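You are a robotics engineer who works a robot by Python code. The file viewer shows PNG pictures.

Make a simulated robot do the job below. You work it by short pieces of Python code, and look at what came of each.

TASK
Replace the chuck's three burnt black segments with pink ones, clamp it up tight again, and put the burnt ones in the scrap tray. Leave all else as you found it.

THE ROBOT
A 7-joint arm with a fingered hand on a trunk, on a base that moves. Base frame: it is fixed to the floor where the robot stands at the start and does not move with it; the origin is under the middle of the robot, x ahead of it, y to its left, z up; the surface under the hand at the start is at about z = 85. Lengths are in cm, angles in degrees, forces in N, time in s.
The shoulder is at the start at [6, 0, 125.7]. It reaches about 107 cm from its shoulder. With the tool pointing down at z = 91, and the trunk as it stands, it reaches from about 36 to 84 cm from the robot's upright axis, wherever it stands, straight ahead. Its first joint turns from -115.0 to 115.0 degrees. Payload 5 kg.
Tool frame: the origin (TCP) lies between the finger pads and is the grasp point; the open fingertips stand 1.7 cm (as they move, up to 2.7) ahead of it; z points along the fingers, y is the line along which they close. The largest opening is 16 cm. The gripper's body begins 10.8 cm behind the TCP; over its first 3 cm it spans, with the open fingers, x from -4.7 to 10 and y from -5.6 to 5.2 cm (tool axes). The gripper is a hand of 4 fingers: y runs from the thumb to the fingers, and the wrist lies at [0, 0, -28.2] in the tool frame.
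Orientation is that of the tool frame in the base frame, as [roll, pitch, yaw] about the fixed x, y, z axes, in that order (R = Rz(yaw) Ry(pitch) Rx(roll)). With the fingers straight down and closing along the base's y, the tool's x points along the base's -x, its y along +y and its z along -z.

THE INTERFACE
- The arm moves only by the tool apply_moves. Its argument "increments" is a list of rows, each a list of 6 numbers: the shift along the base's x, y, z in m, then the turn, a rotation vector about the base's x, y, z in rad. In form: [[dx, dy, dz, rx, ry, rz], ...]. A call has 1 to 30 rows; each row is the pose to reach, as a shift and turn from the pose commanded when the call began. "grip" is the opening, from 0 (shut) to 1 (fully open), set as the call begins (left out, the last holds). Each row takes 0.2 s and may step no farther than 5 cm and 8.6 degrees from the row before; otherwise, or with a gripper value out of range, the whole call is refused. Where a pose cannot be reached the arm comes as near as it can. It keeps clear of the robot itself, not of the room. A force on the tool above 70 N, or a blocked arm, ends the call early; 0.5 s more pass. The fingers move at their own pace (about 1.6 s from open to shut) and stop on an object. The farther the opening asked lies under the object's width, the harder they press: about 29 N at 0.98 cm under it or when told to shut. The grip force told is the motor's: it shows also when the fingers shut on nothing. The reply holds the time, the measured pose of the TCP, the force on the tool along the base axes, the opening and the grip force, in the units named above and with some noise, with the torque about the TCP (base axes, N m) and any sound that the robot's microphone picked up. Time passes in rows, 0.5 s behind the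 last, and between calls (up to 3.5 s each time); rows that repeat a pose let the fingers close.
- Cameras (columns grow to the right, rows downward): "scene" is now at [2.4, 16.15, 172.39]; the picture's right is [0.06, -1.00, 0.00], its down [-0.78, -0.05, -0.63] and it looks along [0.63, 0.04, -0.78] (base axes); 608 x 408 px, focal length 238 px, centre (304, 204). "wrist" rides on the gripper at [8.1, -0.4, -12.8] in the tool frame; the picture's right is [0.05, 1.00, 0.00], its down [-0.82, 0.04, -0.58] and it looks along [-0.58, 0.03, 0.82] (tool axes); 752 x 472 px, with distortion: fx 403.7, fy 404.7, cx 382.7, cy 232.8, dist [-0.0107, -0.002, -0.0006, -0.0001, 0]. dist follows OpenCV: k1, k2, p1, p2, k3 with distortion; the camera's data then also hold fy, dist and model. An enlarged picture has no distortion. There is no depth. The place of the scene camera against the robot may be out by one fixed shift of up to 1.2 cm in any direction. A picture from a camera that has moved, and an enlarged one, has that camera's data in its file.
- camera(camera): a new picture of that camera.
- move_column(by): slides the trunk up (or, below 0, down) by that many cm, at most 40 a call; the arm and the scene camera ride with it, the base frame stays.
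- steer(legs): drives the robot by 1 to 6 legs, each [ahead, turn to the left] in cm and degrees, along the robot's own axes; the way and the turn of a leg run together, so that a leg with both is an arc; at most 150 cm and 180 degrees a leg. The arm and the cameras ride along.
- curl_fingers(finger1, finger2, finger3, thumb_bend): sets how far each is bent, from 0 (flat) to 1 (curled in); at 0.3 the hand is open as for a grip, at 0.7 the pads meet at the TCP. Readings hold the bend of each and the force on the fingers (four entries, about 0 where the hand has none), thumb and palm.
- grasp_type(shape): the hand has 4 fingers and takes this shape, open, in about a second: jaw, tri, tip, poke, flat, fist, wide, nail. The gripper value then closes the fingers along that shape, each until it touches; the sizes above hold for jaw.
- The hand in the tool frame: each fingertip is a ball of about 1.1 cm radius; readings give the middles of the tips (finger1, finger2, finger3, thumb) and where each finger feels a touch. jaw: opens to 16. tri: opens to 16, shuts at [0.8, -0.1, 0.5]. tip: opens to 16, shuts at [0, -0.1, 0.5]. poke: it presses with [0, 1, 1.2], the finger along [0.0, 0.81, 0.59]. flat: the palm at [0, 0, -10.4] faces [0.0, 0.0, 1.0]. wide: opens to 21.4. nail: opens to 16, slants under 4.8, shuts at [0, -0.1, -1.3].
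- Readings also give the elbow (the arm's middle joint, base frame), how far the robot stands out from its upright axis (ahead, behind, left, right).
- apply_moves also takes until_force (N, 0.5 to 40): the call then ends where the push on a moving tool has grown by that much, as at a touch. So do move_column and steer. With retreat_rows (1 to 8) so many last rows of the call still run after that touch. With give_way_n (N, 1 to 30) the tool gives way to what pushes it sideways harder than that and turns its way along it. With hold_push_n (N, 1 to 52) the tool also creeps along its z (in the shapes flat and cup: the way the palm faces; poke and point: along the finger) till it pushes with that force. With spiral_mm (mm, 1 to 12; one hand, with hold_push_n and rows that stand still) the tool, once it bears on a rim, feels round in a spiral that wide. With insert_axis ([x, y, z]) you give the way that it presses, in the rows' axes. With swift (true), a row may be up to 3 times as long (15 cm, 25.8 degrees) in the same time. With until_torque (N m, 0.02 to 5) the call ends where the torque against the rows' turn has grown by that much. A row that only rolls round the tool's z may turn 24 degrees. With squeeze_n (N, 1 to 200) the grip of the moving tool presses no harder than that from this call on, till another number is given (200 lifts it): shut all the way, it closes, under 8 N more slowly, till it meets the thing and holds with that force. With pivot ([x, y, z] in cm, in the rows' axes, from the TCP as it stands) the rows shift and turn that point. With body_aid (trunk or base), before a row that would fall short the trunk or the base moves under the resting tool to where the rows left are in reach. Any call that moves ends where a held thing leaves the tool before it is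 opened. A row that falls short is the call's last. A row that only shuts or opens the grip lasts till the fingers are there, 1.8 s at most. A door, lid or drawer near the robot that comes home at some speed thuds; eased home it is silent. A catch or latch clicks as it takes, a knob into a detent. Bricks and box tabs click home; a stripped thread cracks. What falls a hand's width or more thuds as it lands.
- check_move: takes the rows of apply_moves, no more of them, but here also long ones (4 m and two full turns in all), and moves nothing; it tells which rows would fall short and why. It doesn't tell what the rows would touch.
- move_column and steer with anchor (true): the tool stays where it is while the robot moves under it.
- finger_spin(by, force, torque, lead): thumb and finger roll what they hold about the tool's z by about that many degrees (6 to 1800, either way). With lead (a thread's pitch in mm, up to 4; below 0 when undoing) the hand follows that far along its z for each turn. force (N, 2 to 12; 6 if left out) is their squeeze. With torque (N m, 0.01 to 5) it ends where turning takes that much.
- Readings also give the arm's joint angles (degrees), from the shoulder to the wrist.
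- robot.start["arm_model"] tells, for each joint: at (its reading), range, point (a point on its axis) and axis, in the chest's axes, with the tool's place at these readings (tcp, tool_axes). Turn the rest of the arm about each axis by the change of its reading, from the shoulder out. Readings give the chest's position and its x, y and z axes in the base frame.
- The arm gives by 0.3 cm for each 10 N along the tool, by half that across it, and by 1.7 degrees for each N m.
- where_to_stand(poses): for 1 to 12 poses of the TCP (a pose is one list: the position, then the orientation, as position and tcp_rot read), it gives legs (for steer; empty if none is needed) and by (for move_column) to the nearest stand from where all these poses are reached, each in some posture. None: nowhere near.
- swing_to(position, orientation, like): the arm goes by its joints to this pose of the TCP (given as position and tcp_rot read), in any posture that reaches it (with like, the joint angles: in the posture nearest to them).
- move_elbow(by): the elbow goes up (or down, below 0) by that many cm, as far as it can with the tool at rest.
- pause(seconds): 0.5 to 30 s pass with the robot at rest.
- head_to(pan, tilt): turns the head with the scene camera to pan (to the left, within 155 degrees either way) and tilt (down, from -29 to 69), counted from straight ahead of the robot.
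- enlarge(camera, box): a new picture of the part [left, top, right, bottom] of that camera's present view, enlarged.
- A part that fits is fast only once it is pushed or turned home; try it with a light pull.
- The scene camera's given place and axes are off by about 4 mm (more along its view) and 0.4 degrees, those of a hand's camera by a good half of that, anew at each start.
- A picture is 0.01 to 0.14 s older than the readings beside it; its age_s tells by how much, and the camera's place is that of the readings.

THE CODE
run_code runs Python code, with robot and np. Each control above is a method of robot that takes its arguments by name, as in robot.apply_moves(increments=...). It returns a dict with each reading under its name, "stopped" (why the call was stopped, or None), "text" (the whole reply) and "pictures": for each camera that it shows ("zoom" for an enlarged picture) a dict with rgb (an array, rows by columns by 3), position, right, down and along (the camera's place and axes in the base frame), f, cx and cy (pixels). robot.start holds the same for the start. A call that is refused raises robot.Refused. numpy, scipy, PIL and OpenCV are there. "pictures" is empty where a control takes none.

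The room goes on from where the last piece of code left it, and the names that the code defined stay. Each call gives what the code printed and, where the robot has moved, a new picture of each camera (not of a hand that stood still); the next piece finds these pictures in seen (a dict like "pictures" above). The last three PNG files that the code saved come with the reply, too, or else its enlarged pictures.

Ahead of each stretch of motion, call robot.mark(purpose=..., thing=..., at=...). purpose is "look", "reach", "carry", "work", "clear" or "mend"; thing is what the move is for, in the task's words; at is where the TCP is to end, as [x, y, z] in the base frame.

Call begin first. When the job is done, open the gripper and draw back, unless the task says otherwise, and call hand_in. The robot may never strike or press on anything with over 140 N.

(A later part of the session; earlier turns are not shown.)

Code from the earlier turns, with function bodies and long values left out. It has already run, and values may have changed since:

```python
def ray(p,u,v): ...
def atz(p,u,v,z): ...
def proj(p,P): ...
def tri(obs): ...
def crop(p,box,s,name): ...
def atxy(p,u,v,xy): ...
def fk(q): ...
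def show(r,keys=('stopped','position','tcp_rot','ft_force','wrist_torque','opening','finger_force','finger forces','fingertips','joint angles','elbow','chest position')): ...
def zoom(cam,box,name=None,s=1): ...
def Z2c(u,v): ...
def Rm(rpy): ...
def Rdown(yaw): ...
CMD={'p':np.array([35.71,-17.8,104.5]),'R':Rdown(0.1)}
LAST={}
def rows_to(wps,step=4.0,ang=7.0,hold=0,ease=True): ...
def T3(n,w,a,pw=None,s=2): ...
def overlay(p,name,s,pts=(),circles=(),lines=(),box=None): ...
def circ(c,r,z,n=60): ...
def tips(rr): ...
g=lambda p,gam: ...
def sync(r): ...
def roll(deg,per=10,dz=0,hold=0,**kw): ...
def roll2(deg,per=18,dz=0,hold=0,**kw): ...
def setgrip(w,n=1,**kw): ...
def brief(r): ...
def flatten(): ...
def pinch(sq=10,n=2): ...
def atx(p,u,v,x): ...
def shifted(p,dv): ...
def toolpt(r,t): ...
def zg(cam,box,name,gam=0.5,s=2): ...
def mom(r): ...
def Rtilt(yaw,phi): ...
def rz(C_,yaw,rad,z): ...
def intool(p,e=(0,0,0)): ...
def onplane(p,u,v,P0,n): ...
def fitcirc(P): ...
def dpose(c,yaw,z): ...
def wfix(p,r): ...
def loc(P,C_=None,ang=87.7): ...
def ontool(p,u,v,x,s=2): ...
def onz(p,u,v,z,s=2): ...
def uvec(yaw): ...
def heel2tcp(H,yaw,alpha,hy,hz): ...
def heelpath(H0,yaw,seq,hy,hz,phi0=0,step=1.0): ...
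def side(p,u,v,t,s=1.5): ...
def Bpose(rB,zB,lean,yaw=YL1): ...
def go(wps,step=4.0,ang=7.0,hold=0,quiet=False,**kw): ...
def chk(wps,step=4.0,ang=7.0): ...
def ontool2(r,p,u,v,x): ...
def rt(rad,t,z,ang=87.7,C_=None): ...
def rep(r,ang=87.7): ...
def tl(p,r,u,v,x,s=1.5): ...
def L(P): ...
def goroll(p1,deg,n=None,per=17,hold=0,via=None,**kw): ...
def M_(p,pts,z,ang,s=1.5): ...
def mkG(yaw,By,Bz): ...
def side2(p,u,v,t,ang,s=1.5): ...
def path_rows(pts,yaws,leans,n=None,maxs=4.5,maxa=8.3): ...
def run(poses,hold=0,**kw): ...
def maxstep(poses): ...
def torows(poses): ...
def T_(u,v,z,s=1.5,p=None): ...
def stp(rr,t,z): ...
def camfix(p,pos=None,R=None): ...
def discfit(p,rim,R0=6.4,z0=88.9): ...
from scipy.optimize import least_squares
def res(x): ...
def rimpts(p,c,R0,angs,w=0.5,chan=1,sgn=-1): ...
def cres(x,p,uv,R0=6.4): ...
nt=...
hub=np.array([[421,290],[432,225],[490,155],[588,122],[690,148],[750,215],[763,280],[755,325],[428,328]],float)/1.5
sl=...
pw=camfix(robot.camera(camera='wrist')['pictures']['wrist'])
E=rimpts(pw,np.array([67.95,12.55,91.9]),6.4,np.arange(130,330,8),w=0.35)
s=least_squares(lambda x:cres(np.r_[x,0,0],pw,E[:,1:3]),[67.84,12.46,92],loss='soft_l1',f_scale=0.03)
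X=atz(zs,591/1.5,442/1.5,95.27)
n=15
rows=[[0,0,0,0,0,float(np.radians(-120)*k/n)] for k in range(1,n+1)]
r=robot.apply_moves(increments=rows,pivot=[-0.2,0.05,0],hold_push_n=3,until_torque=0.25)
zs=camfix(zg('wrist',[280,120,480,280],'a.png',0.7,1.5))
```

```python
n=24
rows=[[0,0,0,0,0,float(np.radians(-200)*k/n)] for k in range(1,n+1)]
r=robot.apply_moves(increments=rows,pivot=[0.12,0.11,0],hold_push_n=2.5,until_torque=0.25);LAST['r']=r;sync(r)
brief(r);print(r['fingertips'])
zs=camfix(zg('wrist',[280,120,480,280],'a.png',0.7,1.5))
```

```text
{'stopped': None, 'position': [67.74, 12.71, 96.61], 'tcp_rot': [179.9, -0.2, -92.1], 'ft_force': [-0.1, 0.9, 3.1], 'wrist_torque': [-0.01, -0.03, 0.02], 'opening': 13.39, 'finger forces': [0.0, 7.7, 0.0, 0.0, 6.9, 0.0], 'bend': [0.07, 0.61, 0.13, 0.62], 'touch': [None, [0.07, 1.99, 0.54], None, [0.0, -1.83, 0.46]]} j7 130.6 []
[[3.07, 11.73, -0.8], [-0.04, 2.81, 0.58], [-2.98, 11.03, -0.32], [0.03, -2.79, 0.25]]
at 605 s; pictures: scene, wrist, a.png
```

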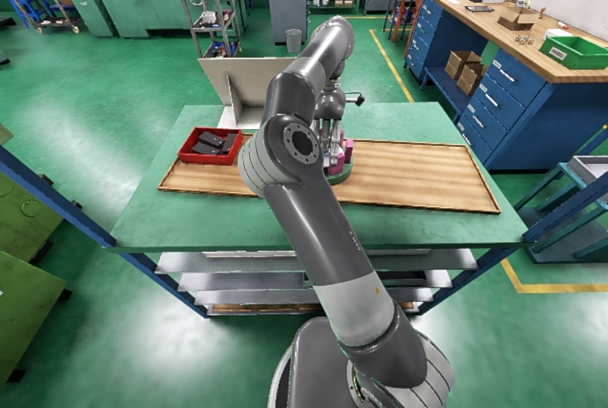

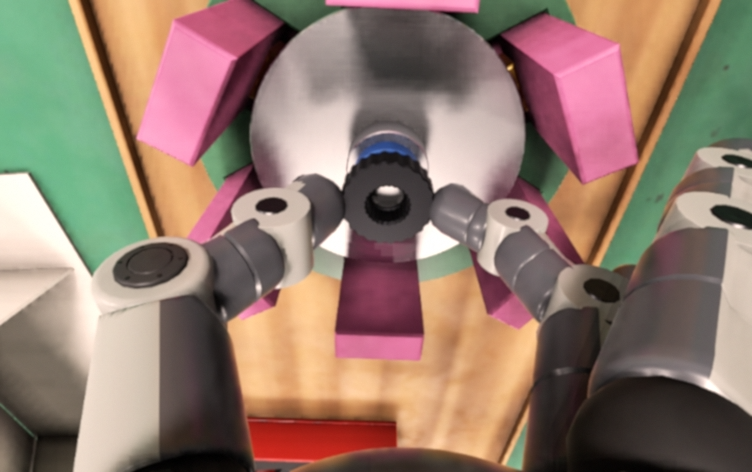

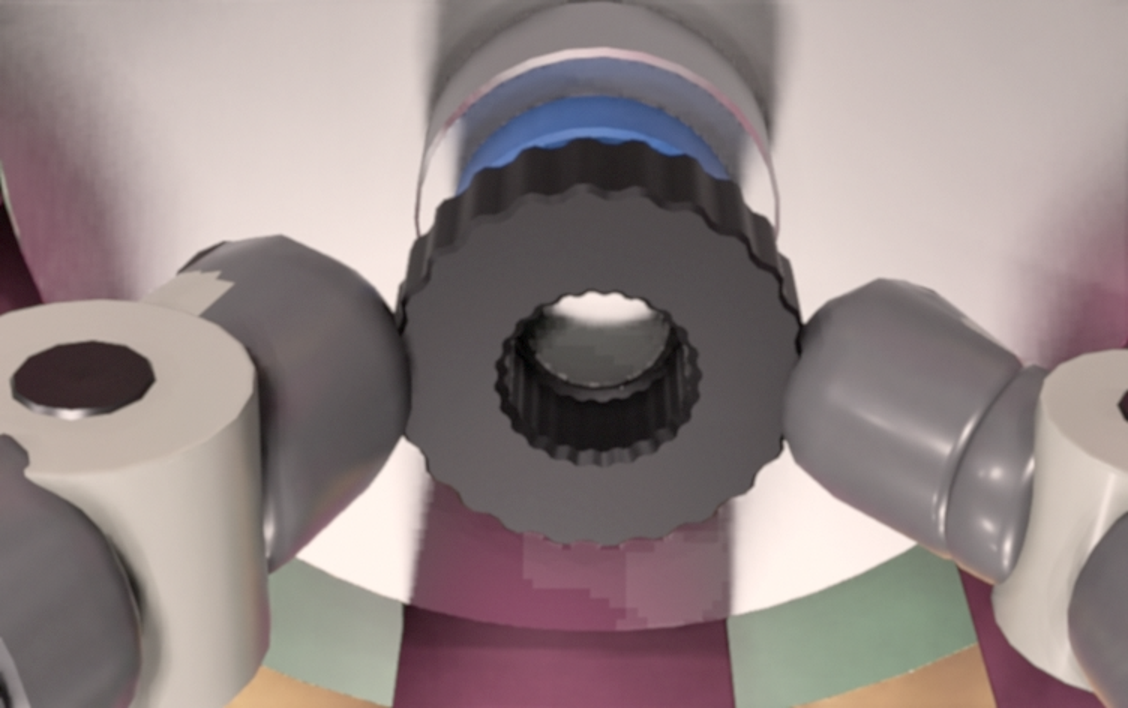

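```python
z3=camfix(zg('wrist',[325,115,450,250],'a.png',0.6,2))
print(z3['rgb'].shape,z3['f'])
```

```text
(472, 752, 3) 1412.8
at 605 s; pictures: a.png
```

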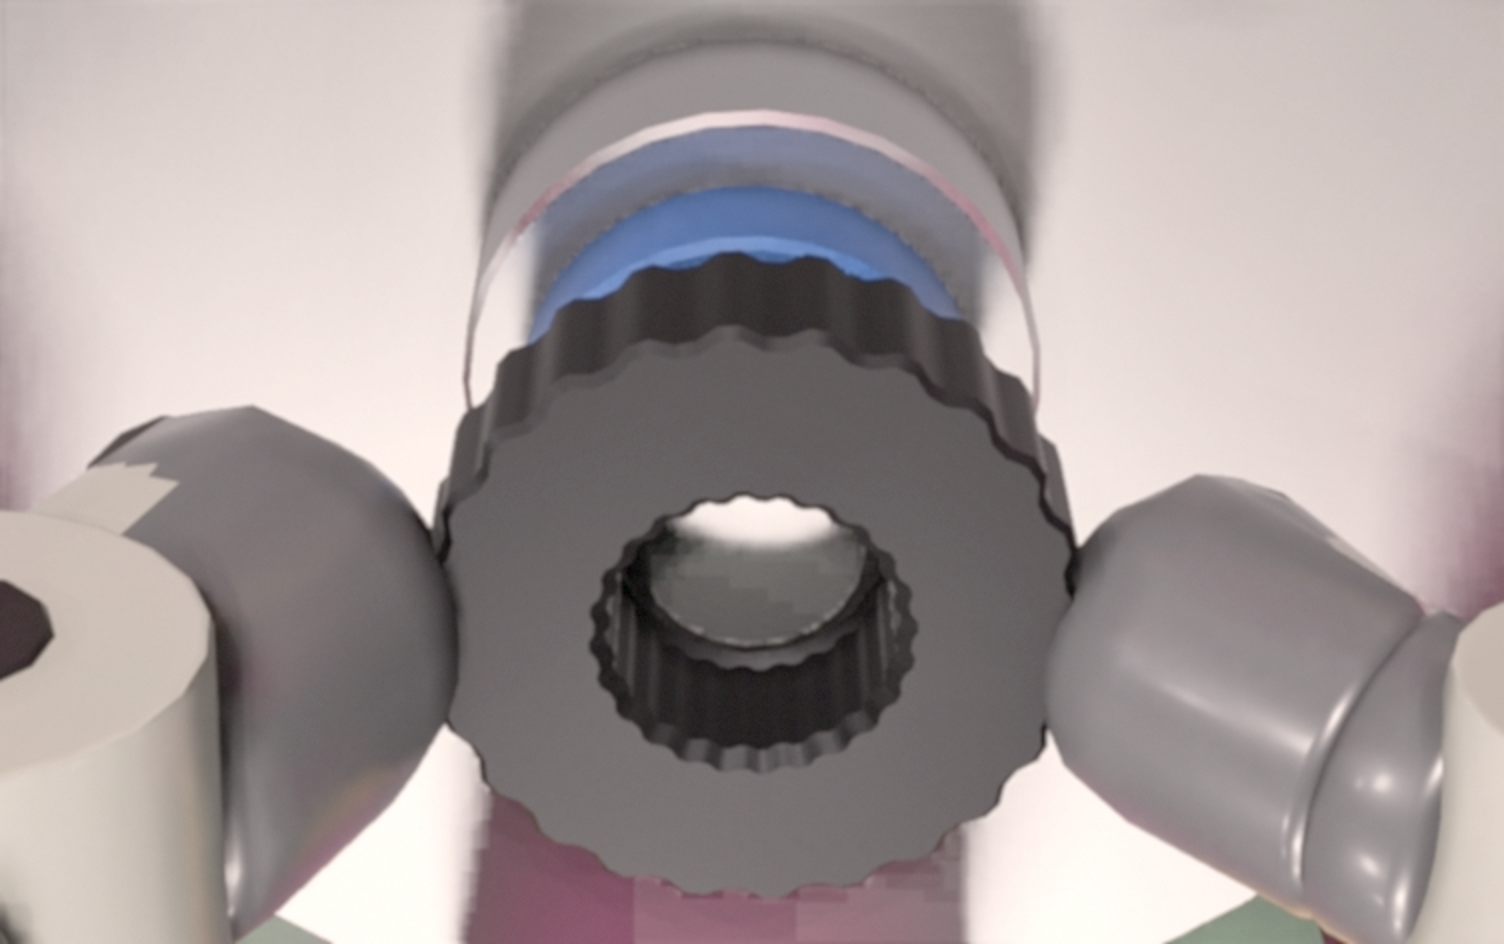

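```python
def cz(p,pts,R0,z0):
    return discfit(p,np.array(pts,float),R0,z0)
hub=np.array([[463,375],[480,285],[550,185],[650,128],[760,109],[880,135],[975,205],[1030,290],[1041,360]])/2
nut=np.array([[437,555],[492,435],[560,378],[645,340],[730,325],[820,328],[912,358],[990,402],[1045,465],[1078,555],[1043,748],[1000,808],[935,858],[860,887],[775,898],[690,893],[610,870],[542,830],[485,782]])/2
ch=cz(z3,hub,1.84,93.2);cn=cz(z3,nut,1.835,96.2);print(ch,cn)
def oncyl(p,u,v,c,R0,near=True):
    o,d=ray(p,u,v);a=d[:2]@d[:2];b=2*d[:2]@(o[:2]-c[:2]);cc=(o[:2]-c[:2])@(o[:2]-c[:2])-R0**2
    t=(-b+(-1 if near else 1)*np.sqrt(b*b-4*a*cc))/(2*a);return (o+t*d)[2]
for c in (ch,cn):
    print('hub base',oncyl(z3,760/2,42/2,c,1.84),'hub top',oncyl(z3,760/2,109/2,c,1.84),'sl base',oncyl(z3,760/2,186/2,c,1.45),'sl top',oncyl(z3,760/2,237/2,c,1.45),
      'nut bot',oncyl(z3,735/2,252/2,c,1.835),'nut top',oncyl(z3,732/2,325/2,c,1.835),'nut far',oncyl(z3,775/2,898/2,c,1.8,False),'stud',oncyl(z3,752/2,648/2,c,0.66,False),'bore bottom',oncyl(z3,752/2,671/2,c,0.8,False))
```

```text
[67.53 12.75 93.14] [67.54 12.75 96.12]
hub base 91.99068992940678 hub top 93.13593252385522 sl base 93.37049536718459 sl top 94.12289010050597 nut bot 95.19731334914178 nut top 96.10490279387422 nut far 96.16686831131928 stud 95.22499521395811 bore bottom 95.25673566193066
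hub base 92.00081319192154 hub top 93.14555949905353 sl base 93.3793123688215 sl top 94.1314184506796 nut bot 95.20737410268455 nut top 96.11451968365618 nut far 96.17278781217638 stud 95.23096920151448 bore bottom 95.2626649350102
at 605 s; pictures: none, as the robot has not moved
```

```python
print(LAST['r']['text'])
for deg in (-40,-60,-80,-100):
    n=int(abs(deg)/8)+1
    c=robot.check_move(increments=[[0,0,0,0,0,float(np.radians(deg)*k/n)] for k in range(1,n+1)]);print(deg,c['text'][:300])
```

```text
clock: 604.7
position: [67.74, 12.71, 96.61]
tcp_rot: [179.9, -0.2, -92.1]
ft_force: [-0.1, 0.9, 3.1]
wrist_torque: [-0.01, -0.03, 0.02]
opening: 13.39
finger_force: 7.6
shape: fingers
bend: [0.07, 0.61, 0.13, 0.62]
finger forces: [0.0, 7.7, 0.0, 0.0, 6.9, 0.0]
fingertips: [[3.07, 11.73, -0.8], [-0.04, 2.81, 0.58], [-2.98, 11.03, -0.32], [0.03, -2.79, 0.25]]
touch: [-, [0.07, 1.99, 0.54], -, [0.0, -1.83, 0.46]]
joint angles: [-48.3, 50.8, -73.4, 69.6, 12.1, 110.6, 130.6]
elbow: [29.41, 20.38, 121.62]
joints allow a turn about the tool's z of: [90.0, -340.0]
trunk travel left (down, up): [-58.9, 40.1]
robot x, y, heading: [0.41, 0.02, 0.0]
stands out: [76.1, 30.2, 34.5, 34.5]
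chest position: [0.0, -0.1, 98.11]
chest axes: [[1.0, 0.0, 0.0001], [0.0, 1.0, -0.0003], [-0.0001, 0.0003, 1.0]]
head pan, tilt: [3.4, 51.2]
-40 every row is in reach
fingertips at the last pose, as now bent (base frame): [[57.1, 18.2, 97.4], [65.7, 14.5, 95.9], [61.7, 22.2, 96.9], [69.9, 10.7, 96.2]]
-60 every row is in reach
fingertips at the last pose, as now bent (base frame): [[59.7, 21.5, 97.4], [66.5, 15.1, 95.9], [65.3, 23.7, 96.9], [69.1, 10.1, 96.2]]
-80 every row is in reach
fingertips at the last pose, as now bent (base frame): [[63.2, 23.8, 97.4], [67.4, 15.4, 95.9], [69.3, 23.9, 96.9], [68.2, 9.8, 96.2]]
-100 would fall short: row 13 (row 13: joint 6, 7 at its end (1 is at the shoulder); short by 0.2 cm and 8.0 degrees; another posture of the arm reaches the last pose; with body_aid the robot looks for a place from which the rows are in reach)
fingertips at the last pose, as now bent (base frame): [[67.3
at 605 s; pictures: scene, wrist
```

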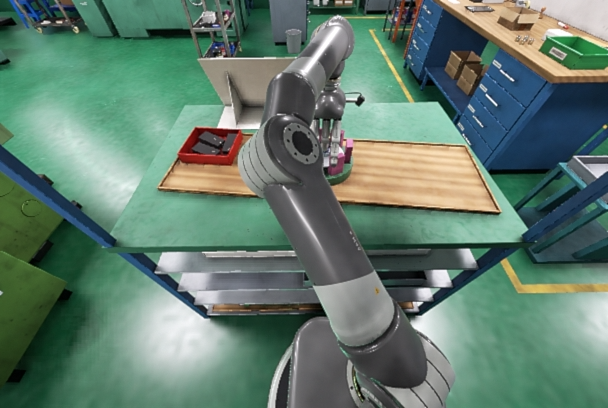

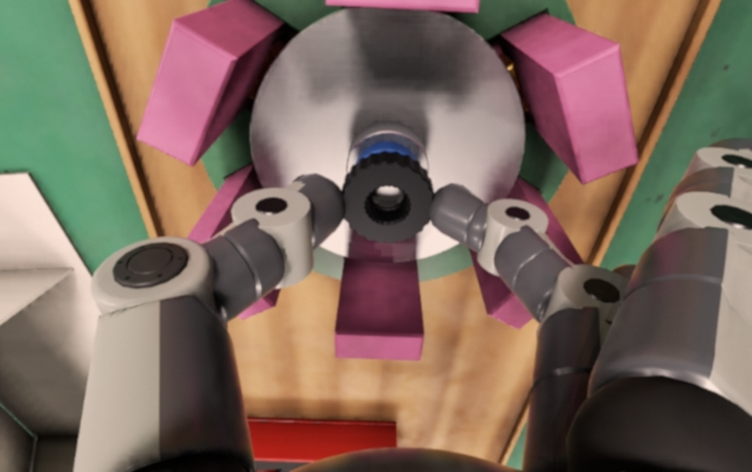

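```python
z3a=z3
n=10
rows=[[0,0,0,0,0,float(np.radians(-76)*k/n)] for k in range(1,n+1)]
pv=CMD['R'].apply([0.1,0.12,0]);pv[2]=0
r=robot.apply_moves(increments=rows,pivot=list(map(float,pv)),hold_push_n=5,until_torque=0.25);LAST['r']=r;sync(r)
brief(r);print(r['fingertips'],r['joint angles'])
z3=camfix(zg('wrist',[325,115,450,250],'a.png',0.6,2))
```

```text
{'stopped': None, 'position': [67.79, 12.5, 96.38], 'tcp_rot': [-179.8, -0.1, -168.0], 'ft_force': [0.3, 1.4, 5.2], 'wrist_torque': [0.03, -0.05, 0.05], 'opening': 13.38, 'finger forces': [0.1, 8.1, 0.0, 0.0, 7.0, 0.0], 'bend': [0.07, 0.61, 0.13, 0.62], 'touch': [None, [-0.03, 2.02, 0.65], None, [0.03, -1.72, 0.36]]} j7 173.8 []
[[3.07, 11.73, -0.8], [-0.04, 2.81, 0.58], [-2.98, 11.03, -0.32], [0.03, -2.79, 0.25]] [-47.9, 74.5, -107.8, 69.8, 22.5, 145.5, 173.8]
at 607 s; pictures: scene, wrist, a.png
```

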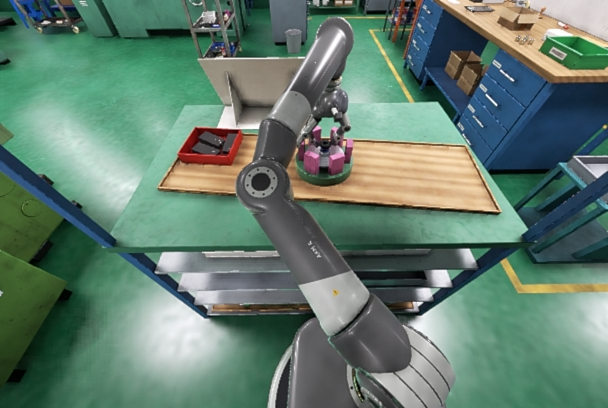

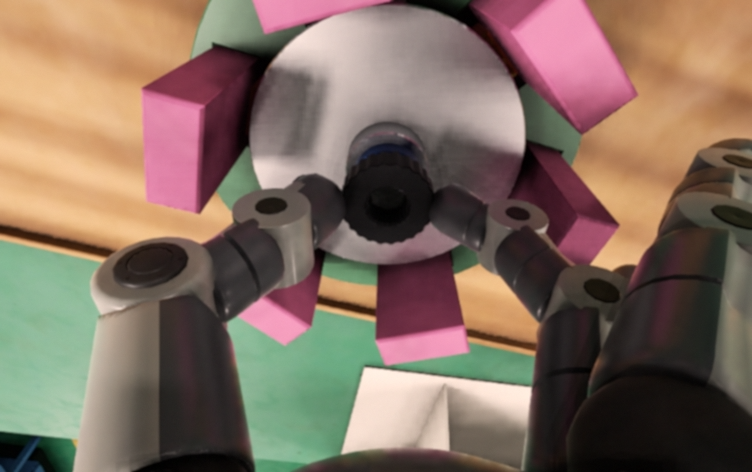

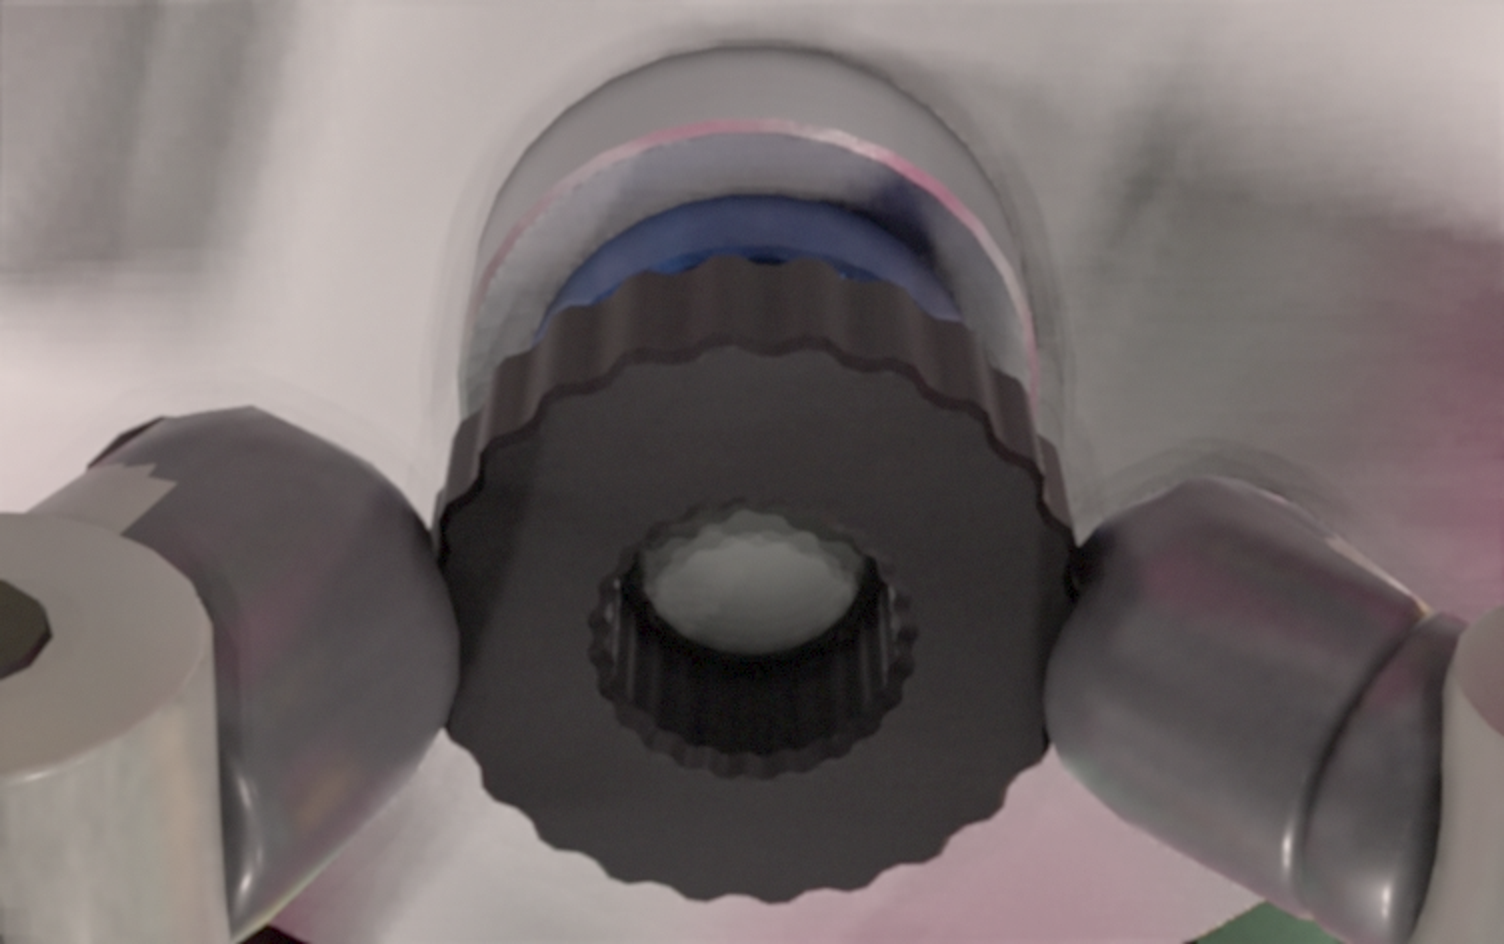

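```python
z3a=z3
r=robot.apply_moves(increments=[[0,0,0.001*k,0,0,0] for k in (1,2,3,4,4,4)],until_force=7.5);LAST['r']=r;sync(r)
brief(r);print(r['fingertips'])
z3=camfix(zg('wrist',[325,115,450,250],'a.png',0.6,2))
```

```text
{'stopped': None, 'position': [67.95, 12.48, 96.6], 'tcp_rot': [-180.0, -0.3, -167.9], 'mean force': [-1.08, 0.38, -1.97], 'ft_force': [-0.6, 0.3, -1.5], 'wrist_torque': [-0.03, -0.02, 0.01], 'opening': 13.44, 'finger forces': [0.1, 6.6, 0.0, 0.0, 6.1, 0.0], 'bend': [0.07, 0.61, 0.13, 0.62], 'touch': [None, [0.04, 1.97, 0.59], None, [-0.02, -1.72, 0.51]]} j7 173.6 []
[[3.07, 11.78, -0.76], [-0.04, 2.81, 0.58], [-2.98, 11.03, -0.32], [0.03, -2.79, 0.25]]
at 609 s; pictures: scene, wrist, a.png
```

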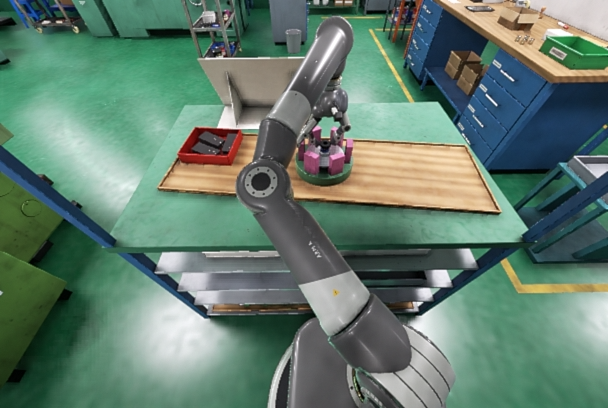

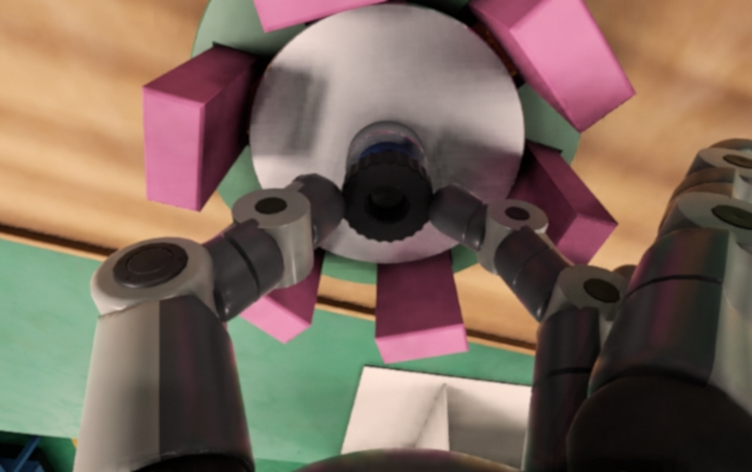

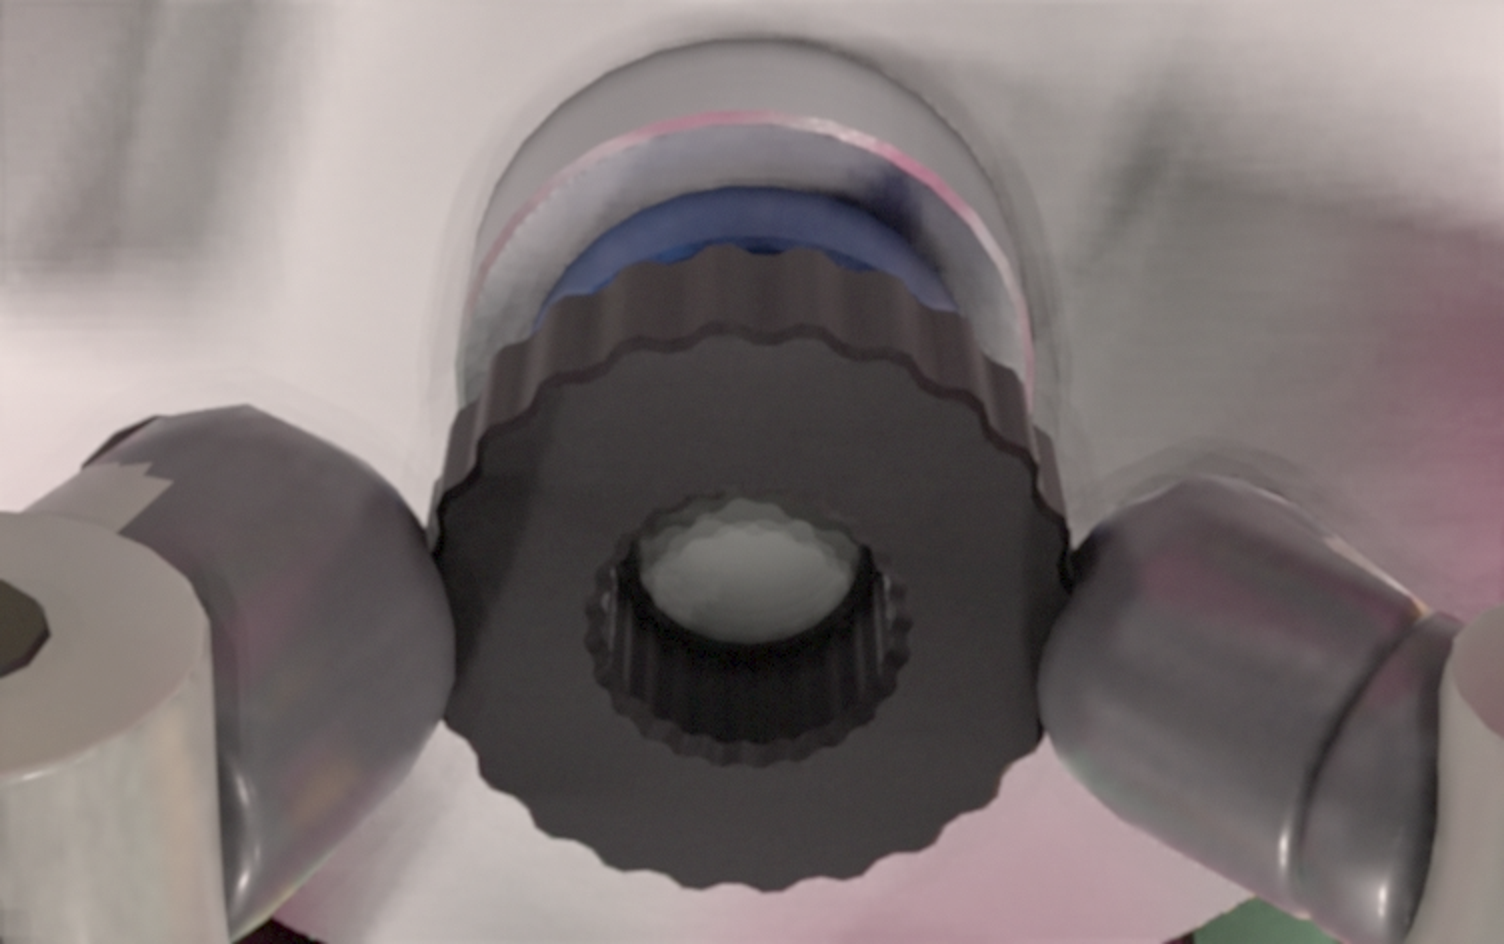

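```python
r=robot.apply_moves(increments=[[-0.0005,0.0006,0,0,0,0],[-0.0008,0.001,0,0,0,0]],grip=5.2/16);LAST['r']=r
brief(r)
z3=camfix(zg('wrist',[325,115,450,250],'a.png',0.6,1))
if max(r['finger forces'])<1:
    r=roll2(396,per=20,dz=-0.5,hold=1);brief(r);print(r['fingertips'],r['joint angles'])
    sync(r)
    z3=camfix(zg('wrist',[325,115,450,250],'b.png',0.6,2))
```

```text
{'stopped': None, 'position': [67.73, 12.56, 96.55], 'tcp_rot': [-180.0, -0.2, -168.0], 'ft_force': [-0.7, 0.9, -0.4], 'wrist_torque': [-0.02, -0.02, 0.03], 'opening': 5.15, 'finger forces': [0.0, 0.0, 0.0, 0.0, 0.1, 0.0], 'bend': [0.02, 0.57, 0.03, 0.57]} j7 173.5 []
{'stopped': None, 'position': [67.65, 12.53, 96.16], 'tcp_rot': [179.8, 0.0, -131.6], 'ft_force': [-0.4, -0.8, -0.6], 'wrist_torque': [0.0, -0.03, -0.01], 'opening': 5.19, 'finger forces': [0.0, 0.0, 0.0, 0.0, 0.0, 0.0], 'bend': [0.02, 0.57, 0.02, 0.57]} j7 -157.6 []
[[2.99, 12.41, -1.55], [-0.06, 3.59, 0.6], [-2.99, 12.4, -1.45], [0.03, -3.82, 0.36]] [-16.3, 32.0, -7.8, 70.2, -23.5, 93.4, -157.6]
at 614 s; pictures: scene, wrist, a.png, b.png
```

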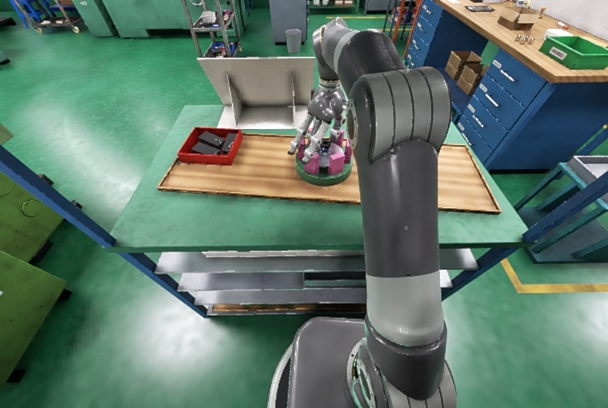

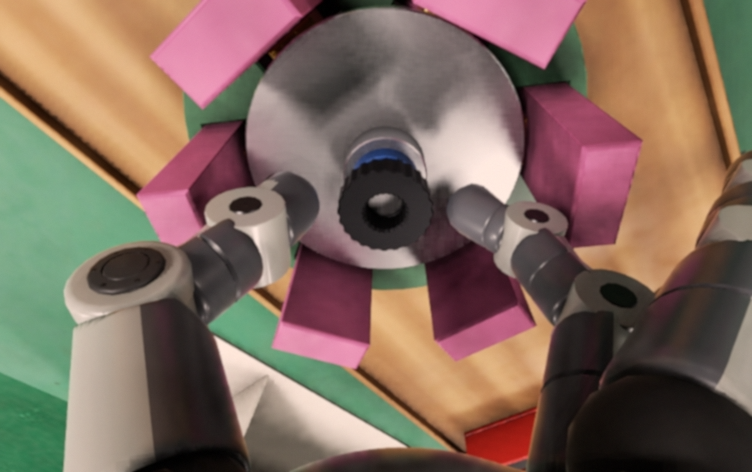

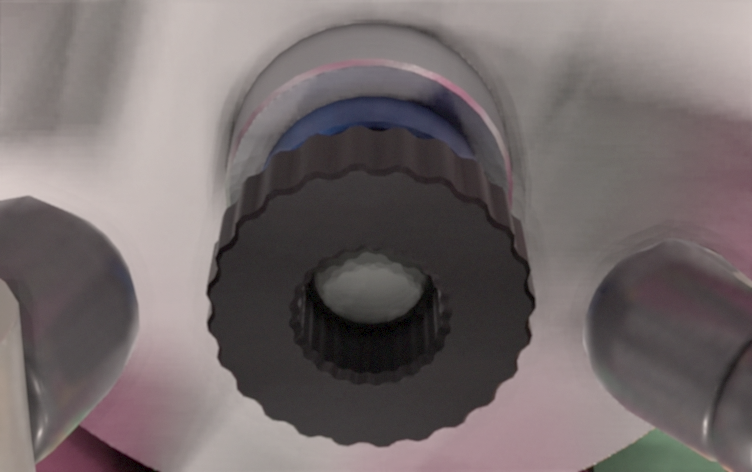

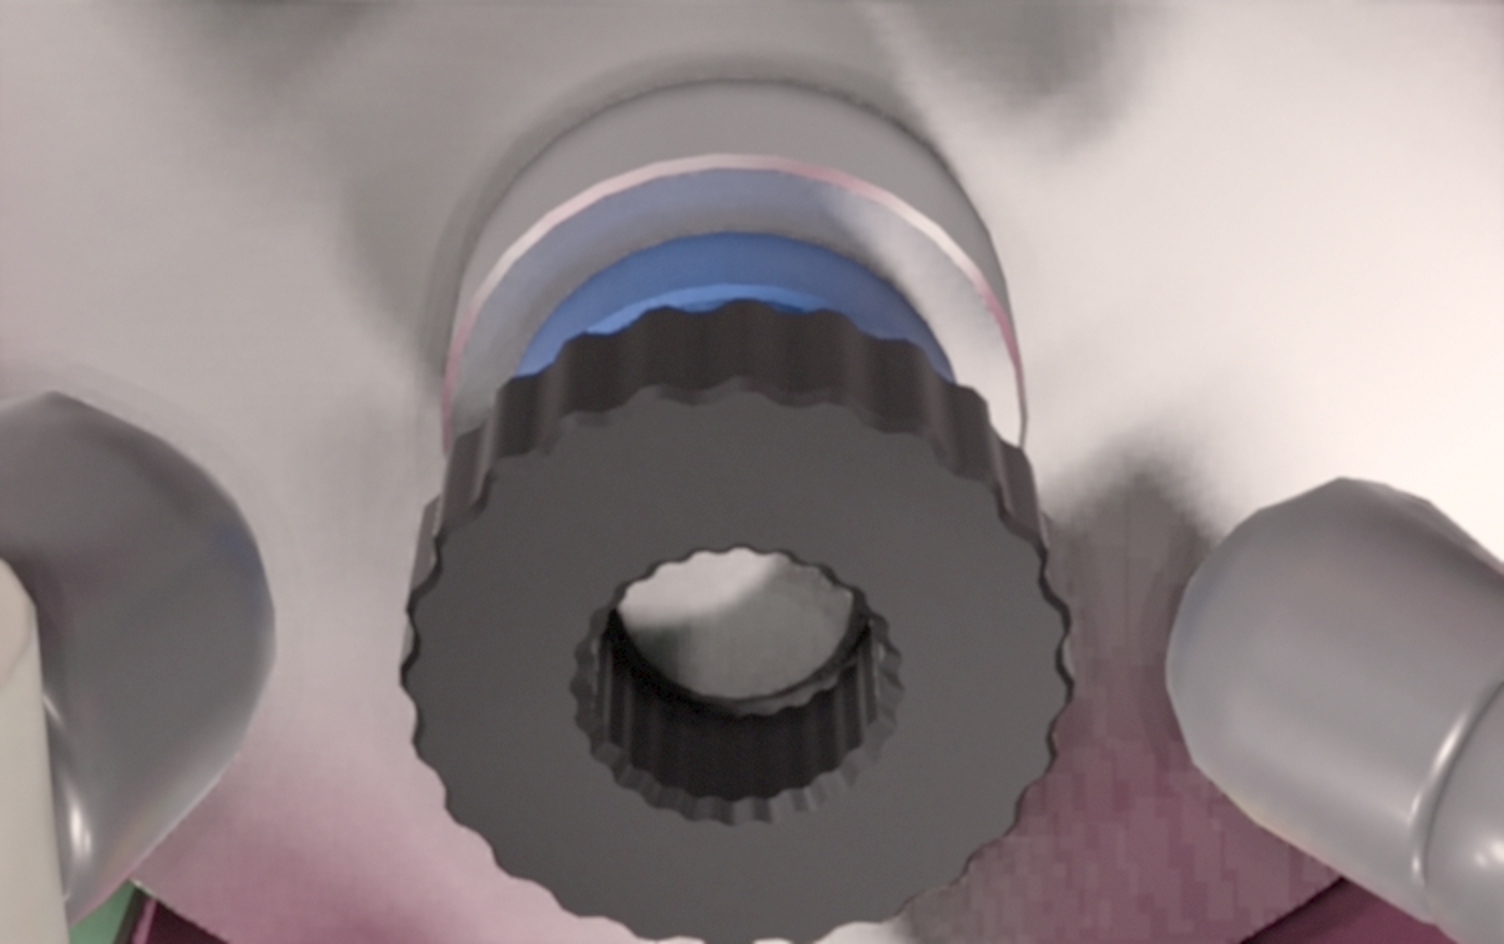

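```python
r=pinch(10)
r=roll2(-320,per=15,dz=-0.24,until_torque=0.25);brief(r);print(r['fingertips'],r['joint angles'])
sync(r)
z3=camfix(zg('wrist',[325,115,450,250],'b.png',0.6,2))
```

```text
{'stopped': None, 'position': [67.71, 12.56, 96.2], 'tcp_rot': [179.7, 0.1, -132.1], 'mean force': [-1.23, 0.92, -0.16], 'ft_force': [-1.4, 0.7, -0.6], 'wrist_torque': [0.03, 0.01, 0.01], 'opening': 13.47, 'finger forces': [0.0, 9.0, 0.1, 0.1, 7.5, 0.1], 'bend': [0.08, 0.62, 0.1, 0.61], 'touch': [None, [0.16, 1.92, 0.64], None, [0.0, -1.84, 0.41]]} j7 -157.3 []
[[3.06, 11.77, -0.89], [-0.03, 2.8, 0.59], [-3.03, 11.33, -0.55], [0.06, -2.91, 0.42]]
{'stopped': None, 'position': [67.71, 12.54, 96.04], 'tcp_rot': [180.0, -0.3, -92.3], 'ft_force': [-2.6, -1.6, -0.1], 'wrist_torque': [-0.01, 0.05, 0.04], 'opening': 13.66, 'finger forces': [0.0, 10.1, 0.0, 0.0, 6.8, 0.0], 'bend': [0.07, 0.62, 0.09, 0.61], 'touch': [None, [0.12, 1.91, 0.6], None, [-0.16, -1.89, 0.37]]} j7 119.0 []
[[3.05, 11.83, -1.12], [-0.03, 2.8, 0.59], [-3.03, 11.33, -0.55], [0.06, -2.91, 0.42]] [-50.7, 60.8, -88.6, 70.5, 19.9, 121.4, 119.0]
at 622 s; pictures: scene, wrist, b.png
```

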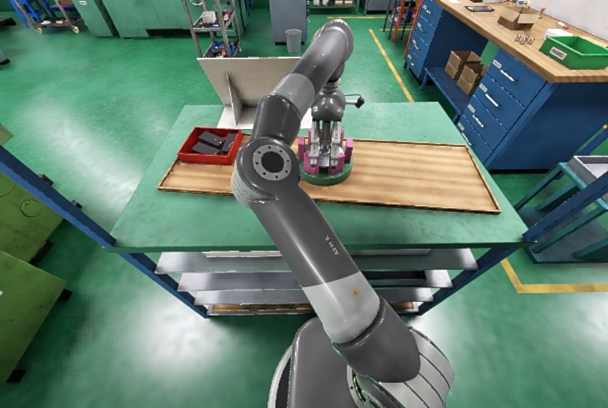

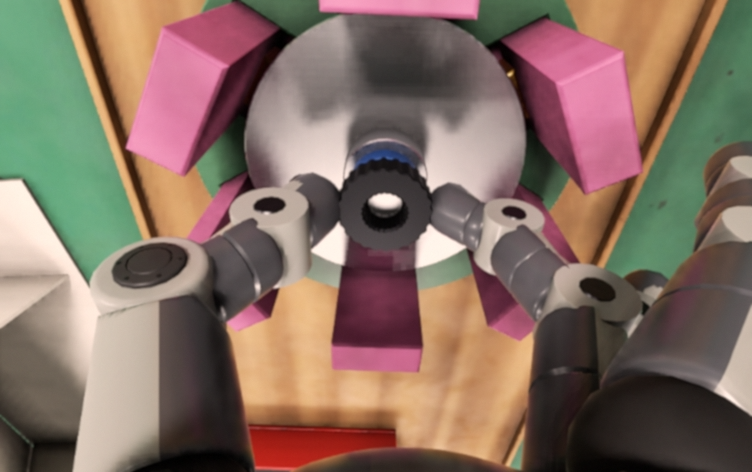

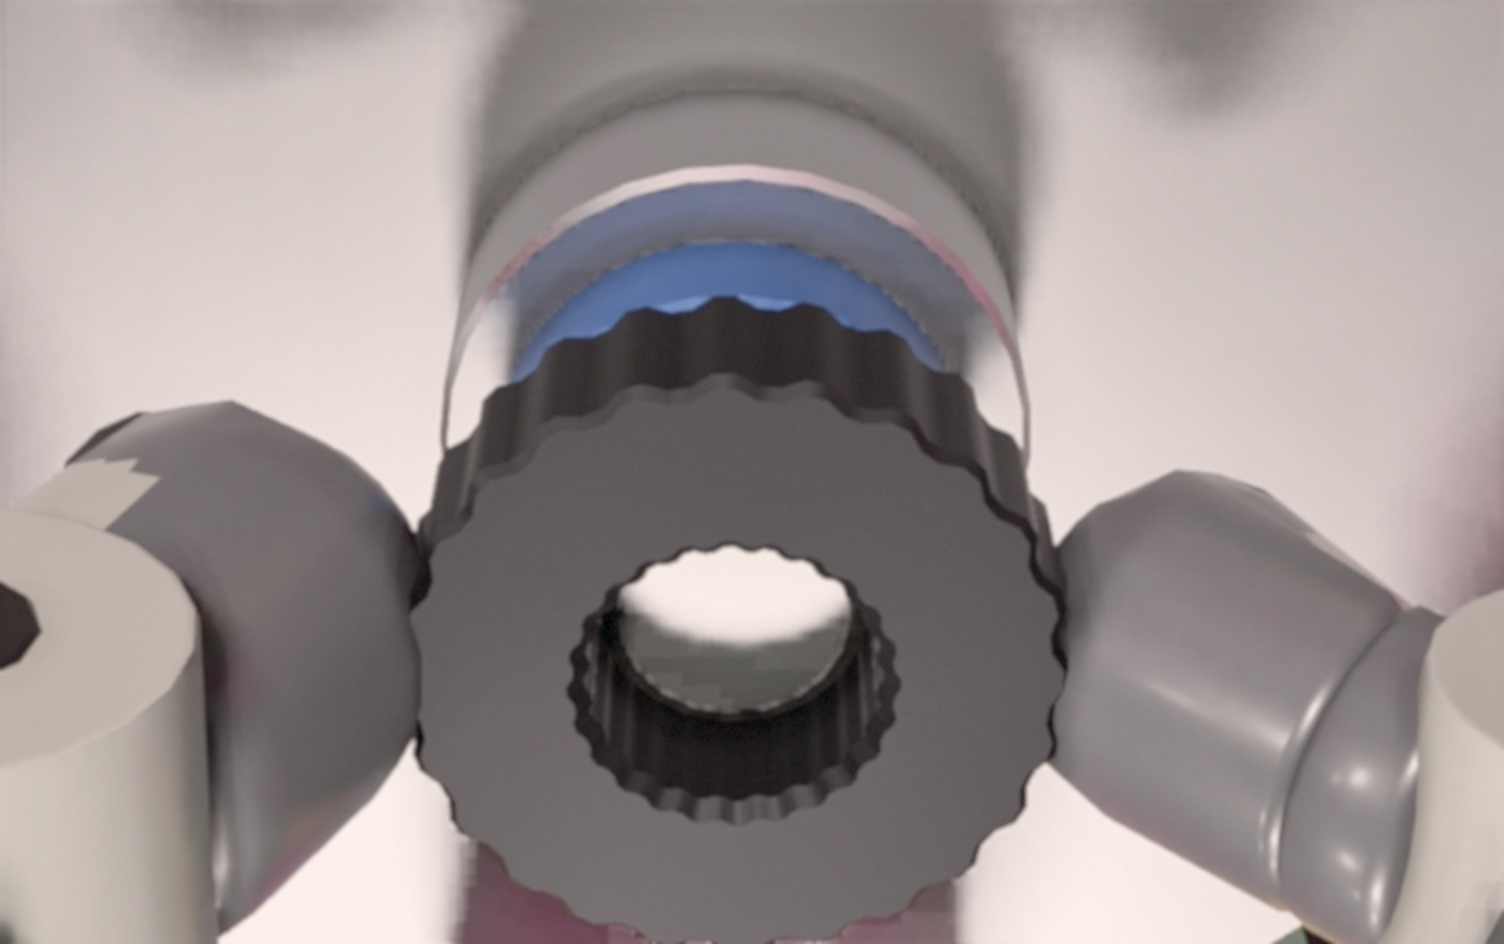

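```python
def stroke(sq=10,deg=320,dz=-0.2,ut=0.12,back=320,per=15):
    r=setgrip(5.0,n=1)
    if max(r['finger forces'])>1: r=robot.pause(seconds=0.5)
    assert max(r['finger forces'])<1, r['text']
    r=roll2(back,per=20); assert not r['stopped'], r['text']
    r=pinch(sq)
    r=roll2(-deg,per=per,dz=dz,until_torque=ut);brief(r);print(r['fingertips']);sync(r)
    return r
for i in range(2):
    r=stroke()
    if r['stopped'] or abs(r['wrist_torque'][2])>0.12: break
z3=camfix(zg('wrist',[325,115,450,250],'b.png',0.6,2))
```

```text
{'stopped': None, 'position': [67.73, 12.47, 95.81], 'tcp_rot': [179.6, 0.0, -132.0], 'mean force': [-1.65, 1.28, -0.18], 'ft_force': [-1.5, 1.2, 0.7], 'wrist_torque': [0.05, 0.03, 0.04], 'opening': 13.42, 'finger forces': [0.0, 9.7, 0.0, 0.1, 7.7, 0.1], 'bend': [0.07, 0.61, 0.08, 0.62], 'touch': [None, [0.03, 2.0, 0.62], None, [0.1, -1.8, 0.43]]} j7 -157.5 []
[[3.04, 11.74, -0.81], [0.03, 2.73, 0.6], [-2.99, 11.62, -0.78], [-0.01, -2.83, 0.48]]
{'stopped': None, 'position': [67.71, 12.65, 95.66], 'tcp_rot': [180.0, -0.2, -92.2], 'ft_force': [-0.2, 0.7, -0.3], 'wrist_torque': [0.01, 0.05, 0.05], 'opening': 13.28, 'finger forces': [0.1, 9.5, 0.1, 0.0, 8.8, 0.0], 'bend': [0.08, 0.62, 0.09, 0.62], 'touch': [None, [0.06, 2.04, 0.61], None, [0.05, -1.75, 0.38]]} j7 119.4 []
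[[3.02, 11.6, -0.67], [0.03, 2.73, 0.6], [-2.95, 11.52, -0.65], [-0.03, -2.81, 0.26]]
{'stopped': None, 'position': [67.72, 12.66, 95.63], 'tcp_rot': [179.7, -0.1, -132.1], 'mean force': [-0.88, 0.03, -0.05], 'ft_force': [-1.0, 0.5, -0.1], 'wrist_torque': [0.06, 0.06, 0.0], 'opening': 13.6, 'finger forces': [0.0, 9.4, 0.0, 0.1, 8.4, 0.0], 'bend': [0.07, 0.62, 0.08, 0.62], 'touch': [None, [0.08, 1.85, 0.59], None, [-0.02, -1.75, 0.34]]} j7 -157.1 []
[[2.96, 11.8, -1.0], [-0.02, 2.73, 0.59], [-2.97, 11.83, -1.03], [-0.02, -2.88, 0.43]]
{'stopped': None, 'position': [67.62, 12.49, 95.52], 'tcp_rot': [179.9, -0.2, -92.1], 'ft_force': [-0.4, 2.1, 0.6], 'wrist_torque': [-0.01, 0.01, 0.05], 'opening': 13.66, 'finger forces': [0.0, 9.5, 0.0, 0.0, 8.9, 0.0], 'bend': [0.07, 0.62, 0.07, 0.61], 'touch': [None, [-0.03, 1.88, 0.56], None, [0.03, -1.85, 0.32]]} j7 120.2 []
[[2.94, 11.95, -1.02], [0.03, 2.52, 0.63], [-3.02, 11.91, -1.08], [-0.02, -2.88, 0.43]]
at 647 s; pictures: scene, wrist, b.png
```

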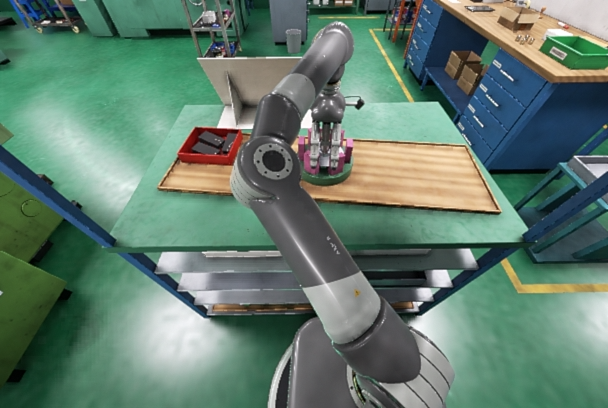

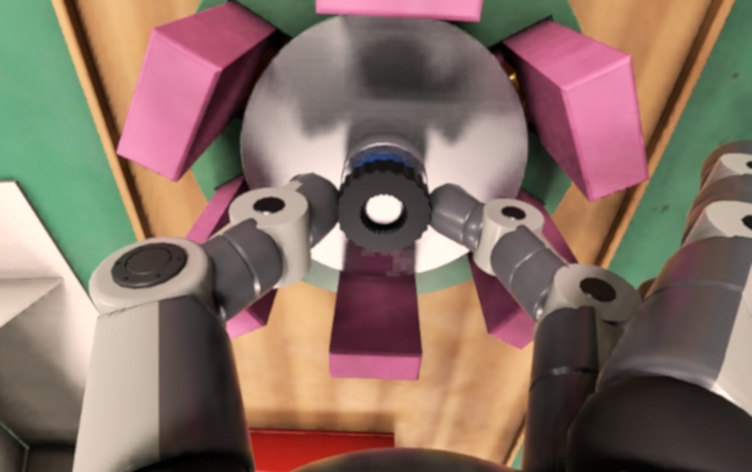

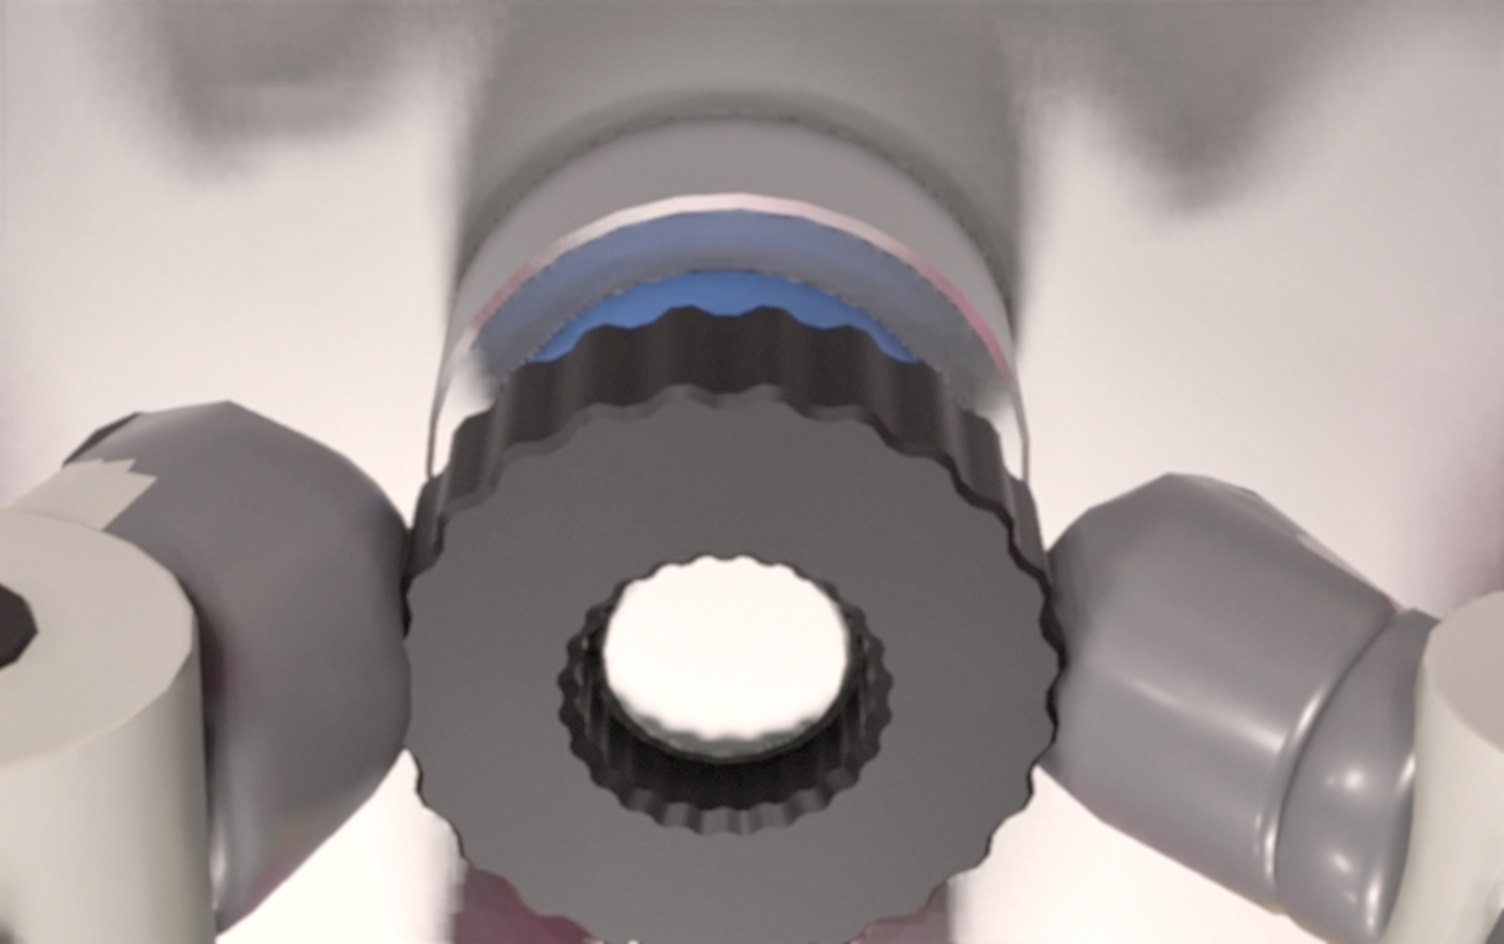

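```python
for i in range(2):
    r=stroke(sq=18,dz=-0.18,ut=0.12)
    if r['stopped'] or abs(r['wrist_torque'][2])>0.12: break
print(i,r['text'])
z3=camfix(zg('wrist',[325,115,450,250],'b.png',0.6,2))
```

```text
{'stopped': None, 'position': [67.78, 12.66, 95.42], 'tcp_rot': [179.7, -0.1, -132.2], 'mean force': [-1.13, -0.28, 0.01], 'ft_force': [-2.7, 0.6, -0.9], 'wrist_torque': [0.01, 0.03, -0.01], 'opening': 13.69, 'finger forces': [0.0, 15.7, 0.1, 0.0, 14.9, 0.0], 'bend': [0.06, 0.62, 0.05, 0.61], 'touch': [None, [0.03, 1.87, 0.55], None, [0.03, -1.95, 0.43]]} j7 -156.3 []
[[3.0, 12.0, -1.02], [-0.05, 2.61, 0.57], [-3.04, 12.08, -1.03], [-0.03, -2.78, 0.43]]
{'stopped': 'stopped in row 11: the torque grew by the amount asked; the commanded pose is now the measured one', 'position': [67.7, 12.28, 95.42], 'tcp_rot': [179.8, -0.1, 87.6], 'ft_force': [-1.5, -1.4, -0.6], 'wrist_torque': [-0.04, -0.06, -0.3], 'opening': 13.7, 'finger forces': [0.0, 16.1, 0.0, 0.0, 17.3, 0.1], 'bend': [0.05, 0.62, 0.05, 0.61], 'touch': [None, [0.01, 1.9, 0.58], None, [0.03, -1.95, 0.35]]} j7 -27.7 []
[[3.0, 12.0, -1.02], [-0.05, 2.61, 0.57], [-3.04, 12.08, -1.03], [-0.01, -2.9, 0.39]]
0 clock: 658.7
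position: [67.7, 12.28, 95.42]
tcp_rot: [179.8, -0.1, 87.6]
ft_force: [-1.5, -1.4, -0.6]
wrist_torque: [-0.04, -0.06, -0.3]
opening: 13.7
finger_force: 16.7
shape: fingers
bend: [0.05, 0.62, 0.05, 0.61]
finger forces: [0.0, 16.1, 0.0, 0.0, 17.3, 0.1]
fingertips: [[3.0, 12.0, -1.02], [-0.05, 2.61, 0.57], [-3.04, 12.08, -1.03], [-0.01, -2.9, 0.39]]
touch: [-, [0.01, 1.9, 0.58], -, [0.03, -1.95, 0.35]]
joint angles: [-33.9, 35.9, -37.1, 71.7, -7.1, 94.3, -27.7]
elbow: [28.39, 12.21, 127.49]
joints allow a turn about the tool's z of: [270.0, -160.0]
trunk travel left (down, up): [-59.0, 40.0]
robot x, y, heading: [0.41, 0.02, 0.0]
stands out: [81.3, 30.2, 34.5, 34.5]
chest position: [-0.07, -0.0, 98.1]
chest axes: [[1.0, -0.0001, 0.0001], [0.0001, 1.0, -0.0003], [-0.0001, 0.0003, 1.0]]
head pan, tilt: [3.4, 51.2]
stopped in row 11: the torque grew by the amount asked; the commanded pose is now the measured one
at 659 s; pictures: scene, wrist, b.png
```

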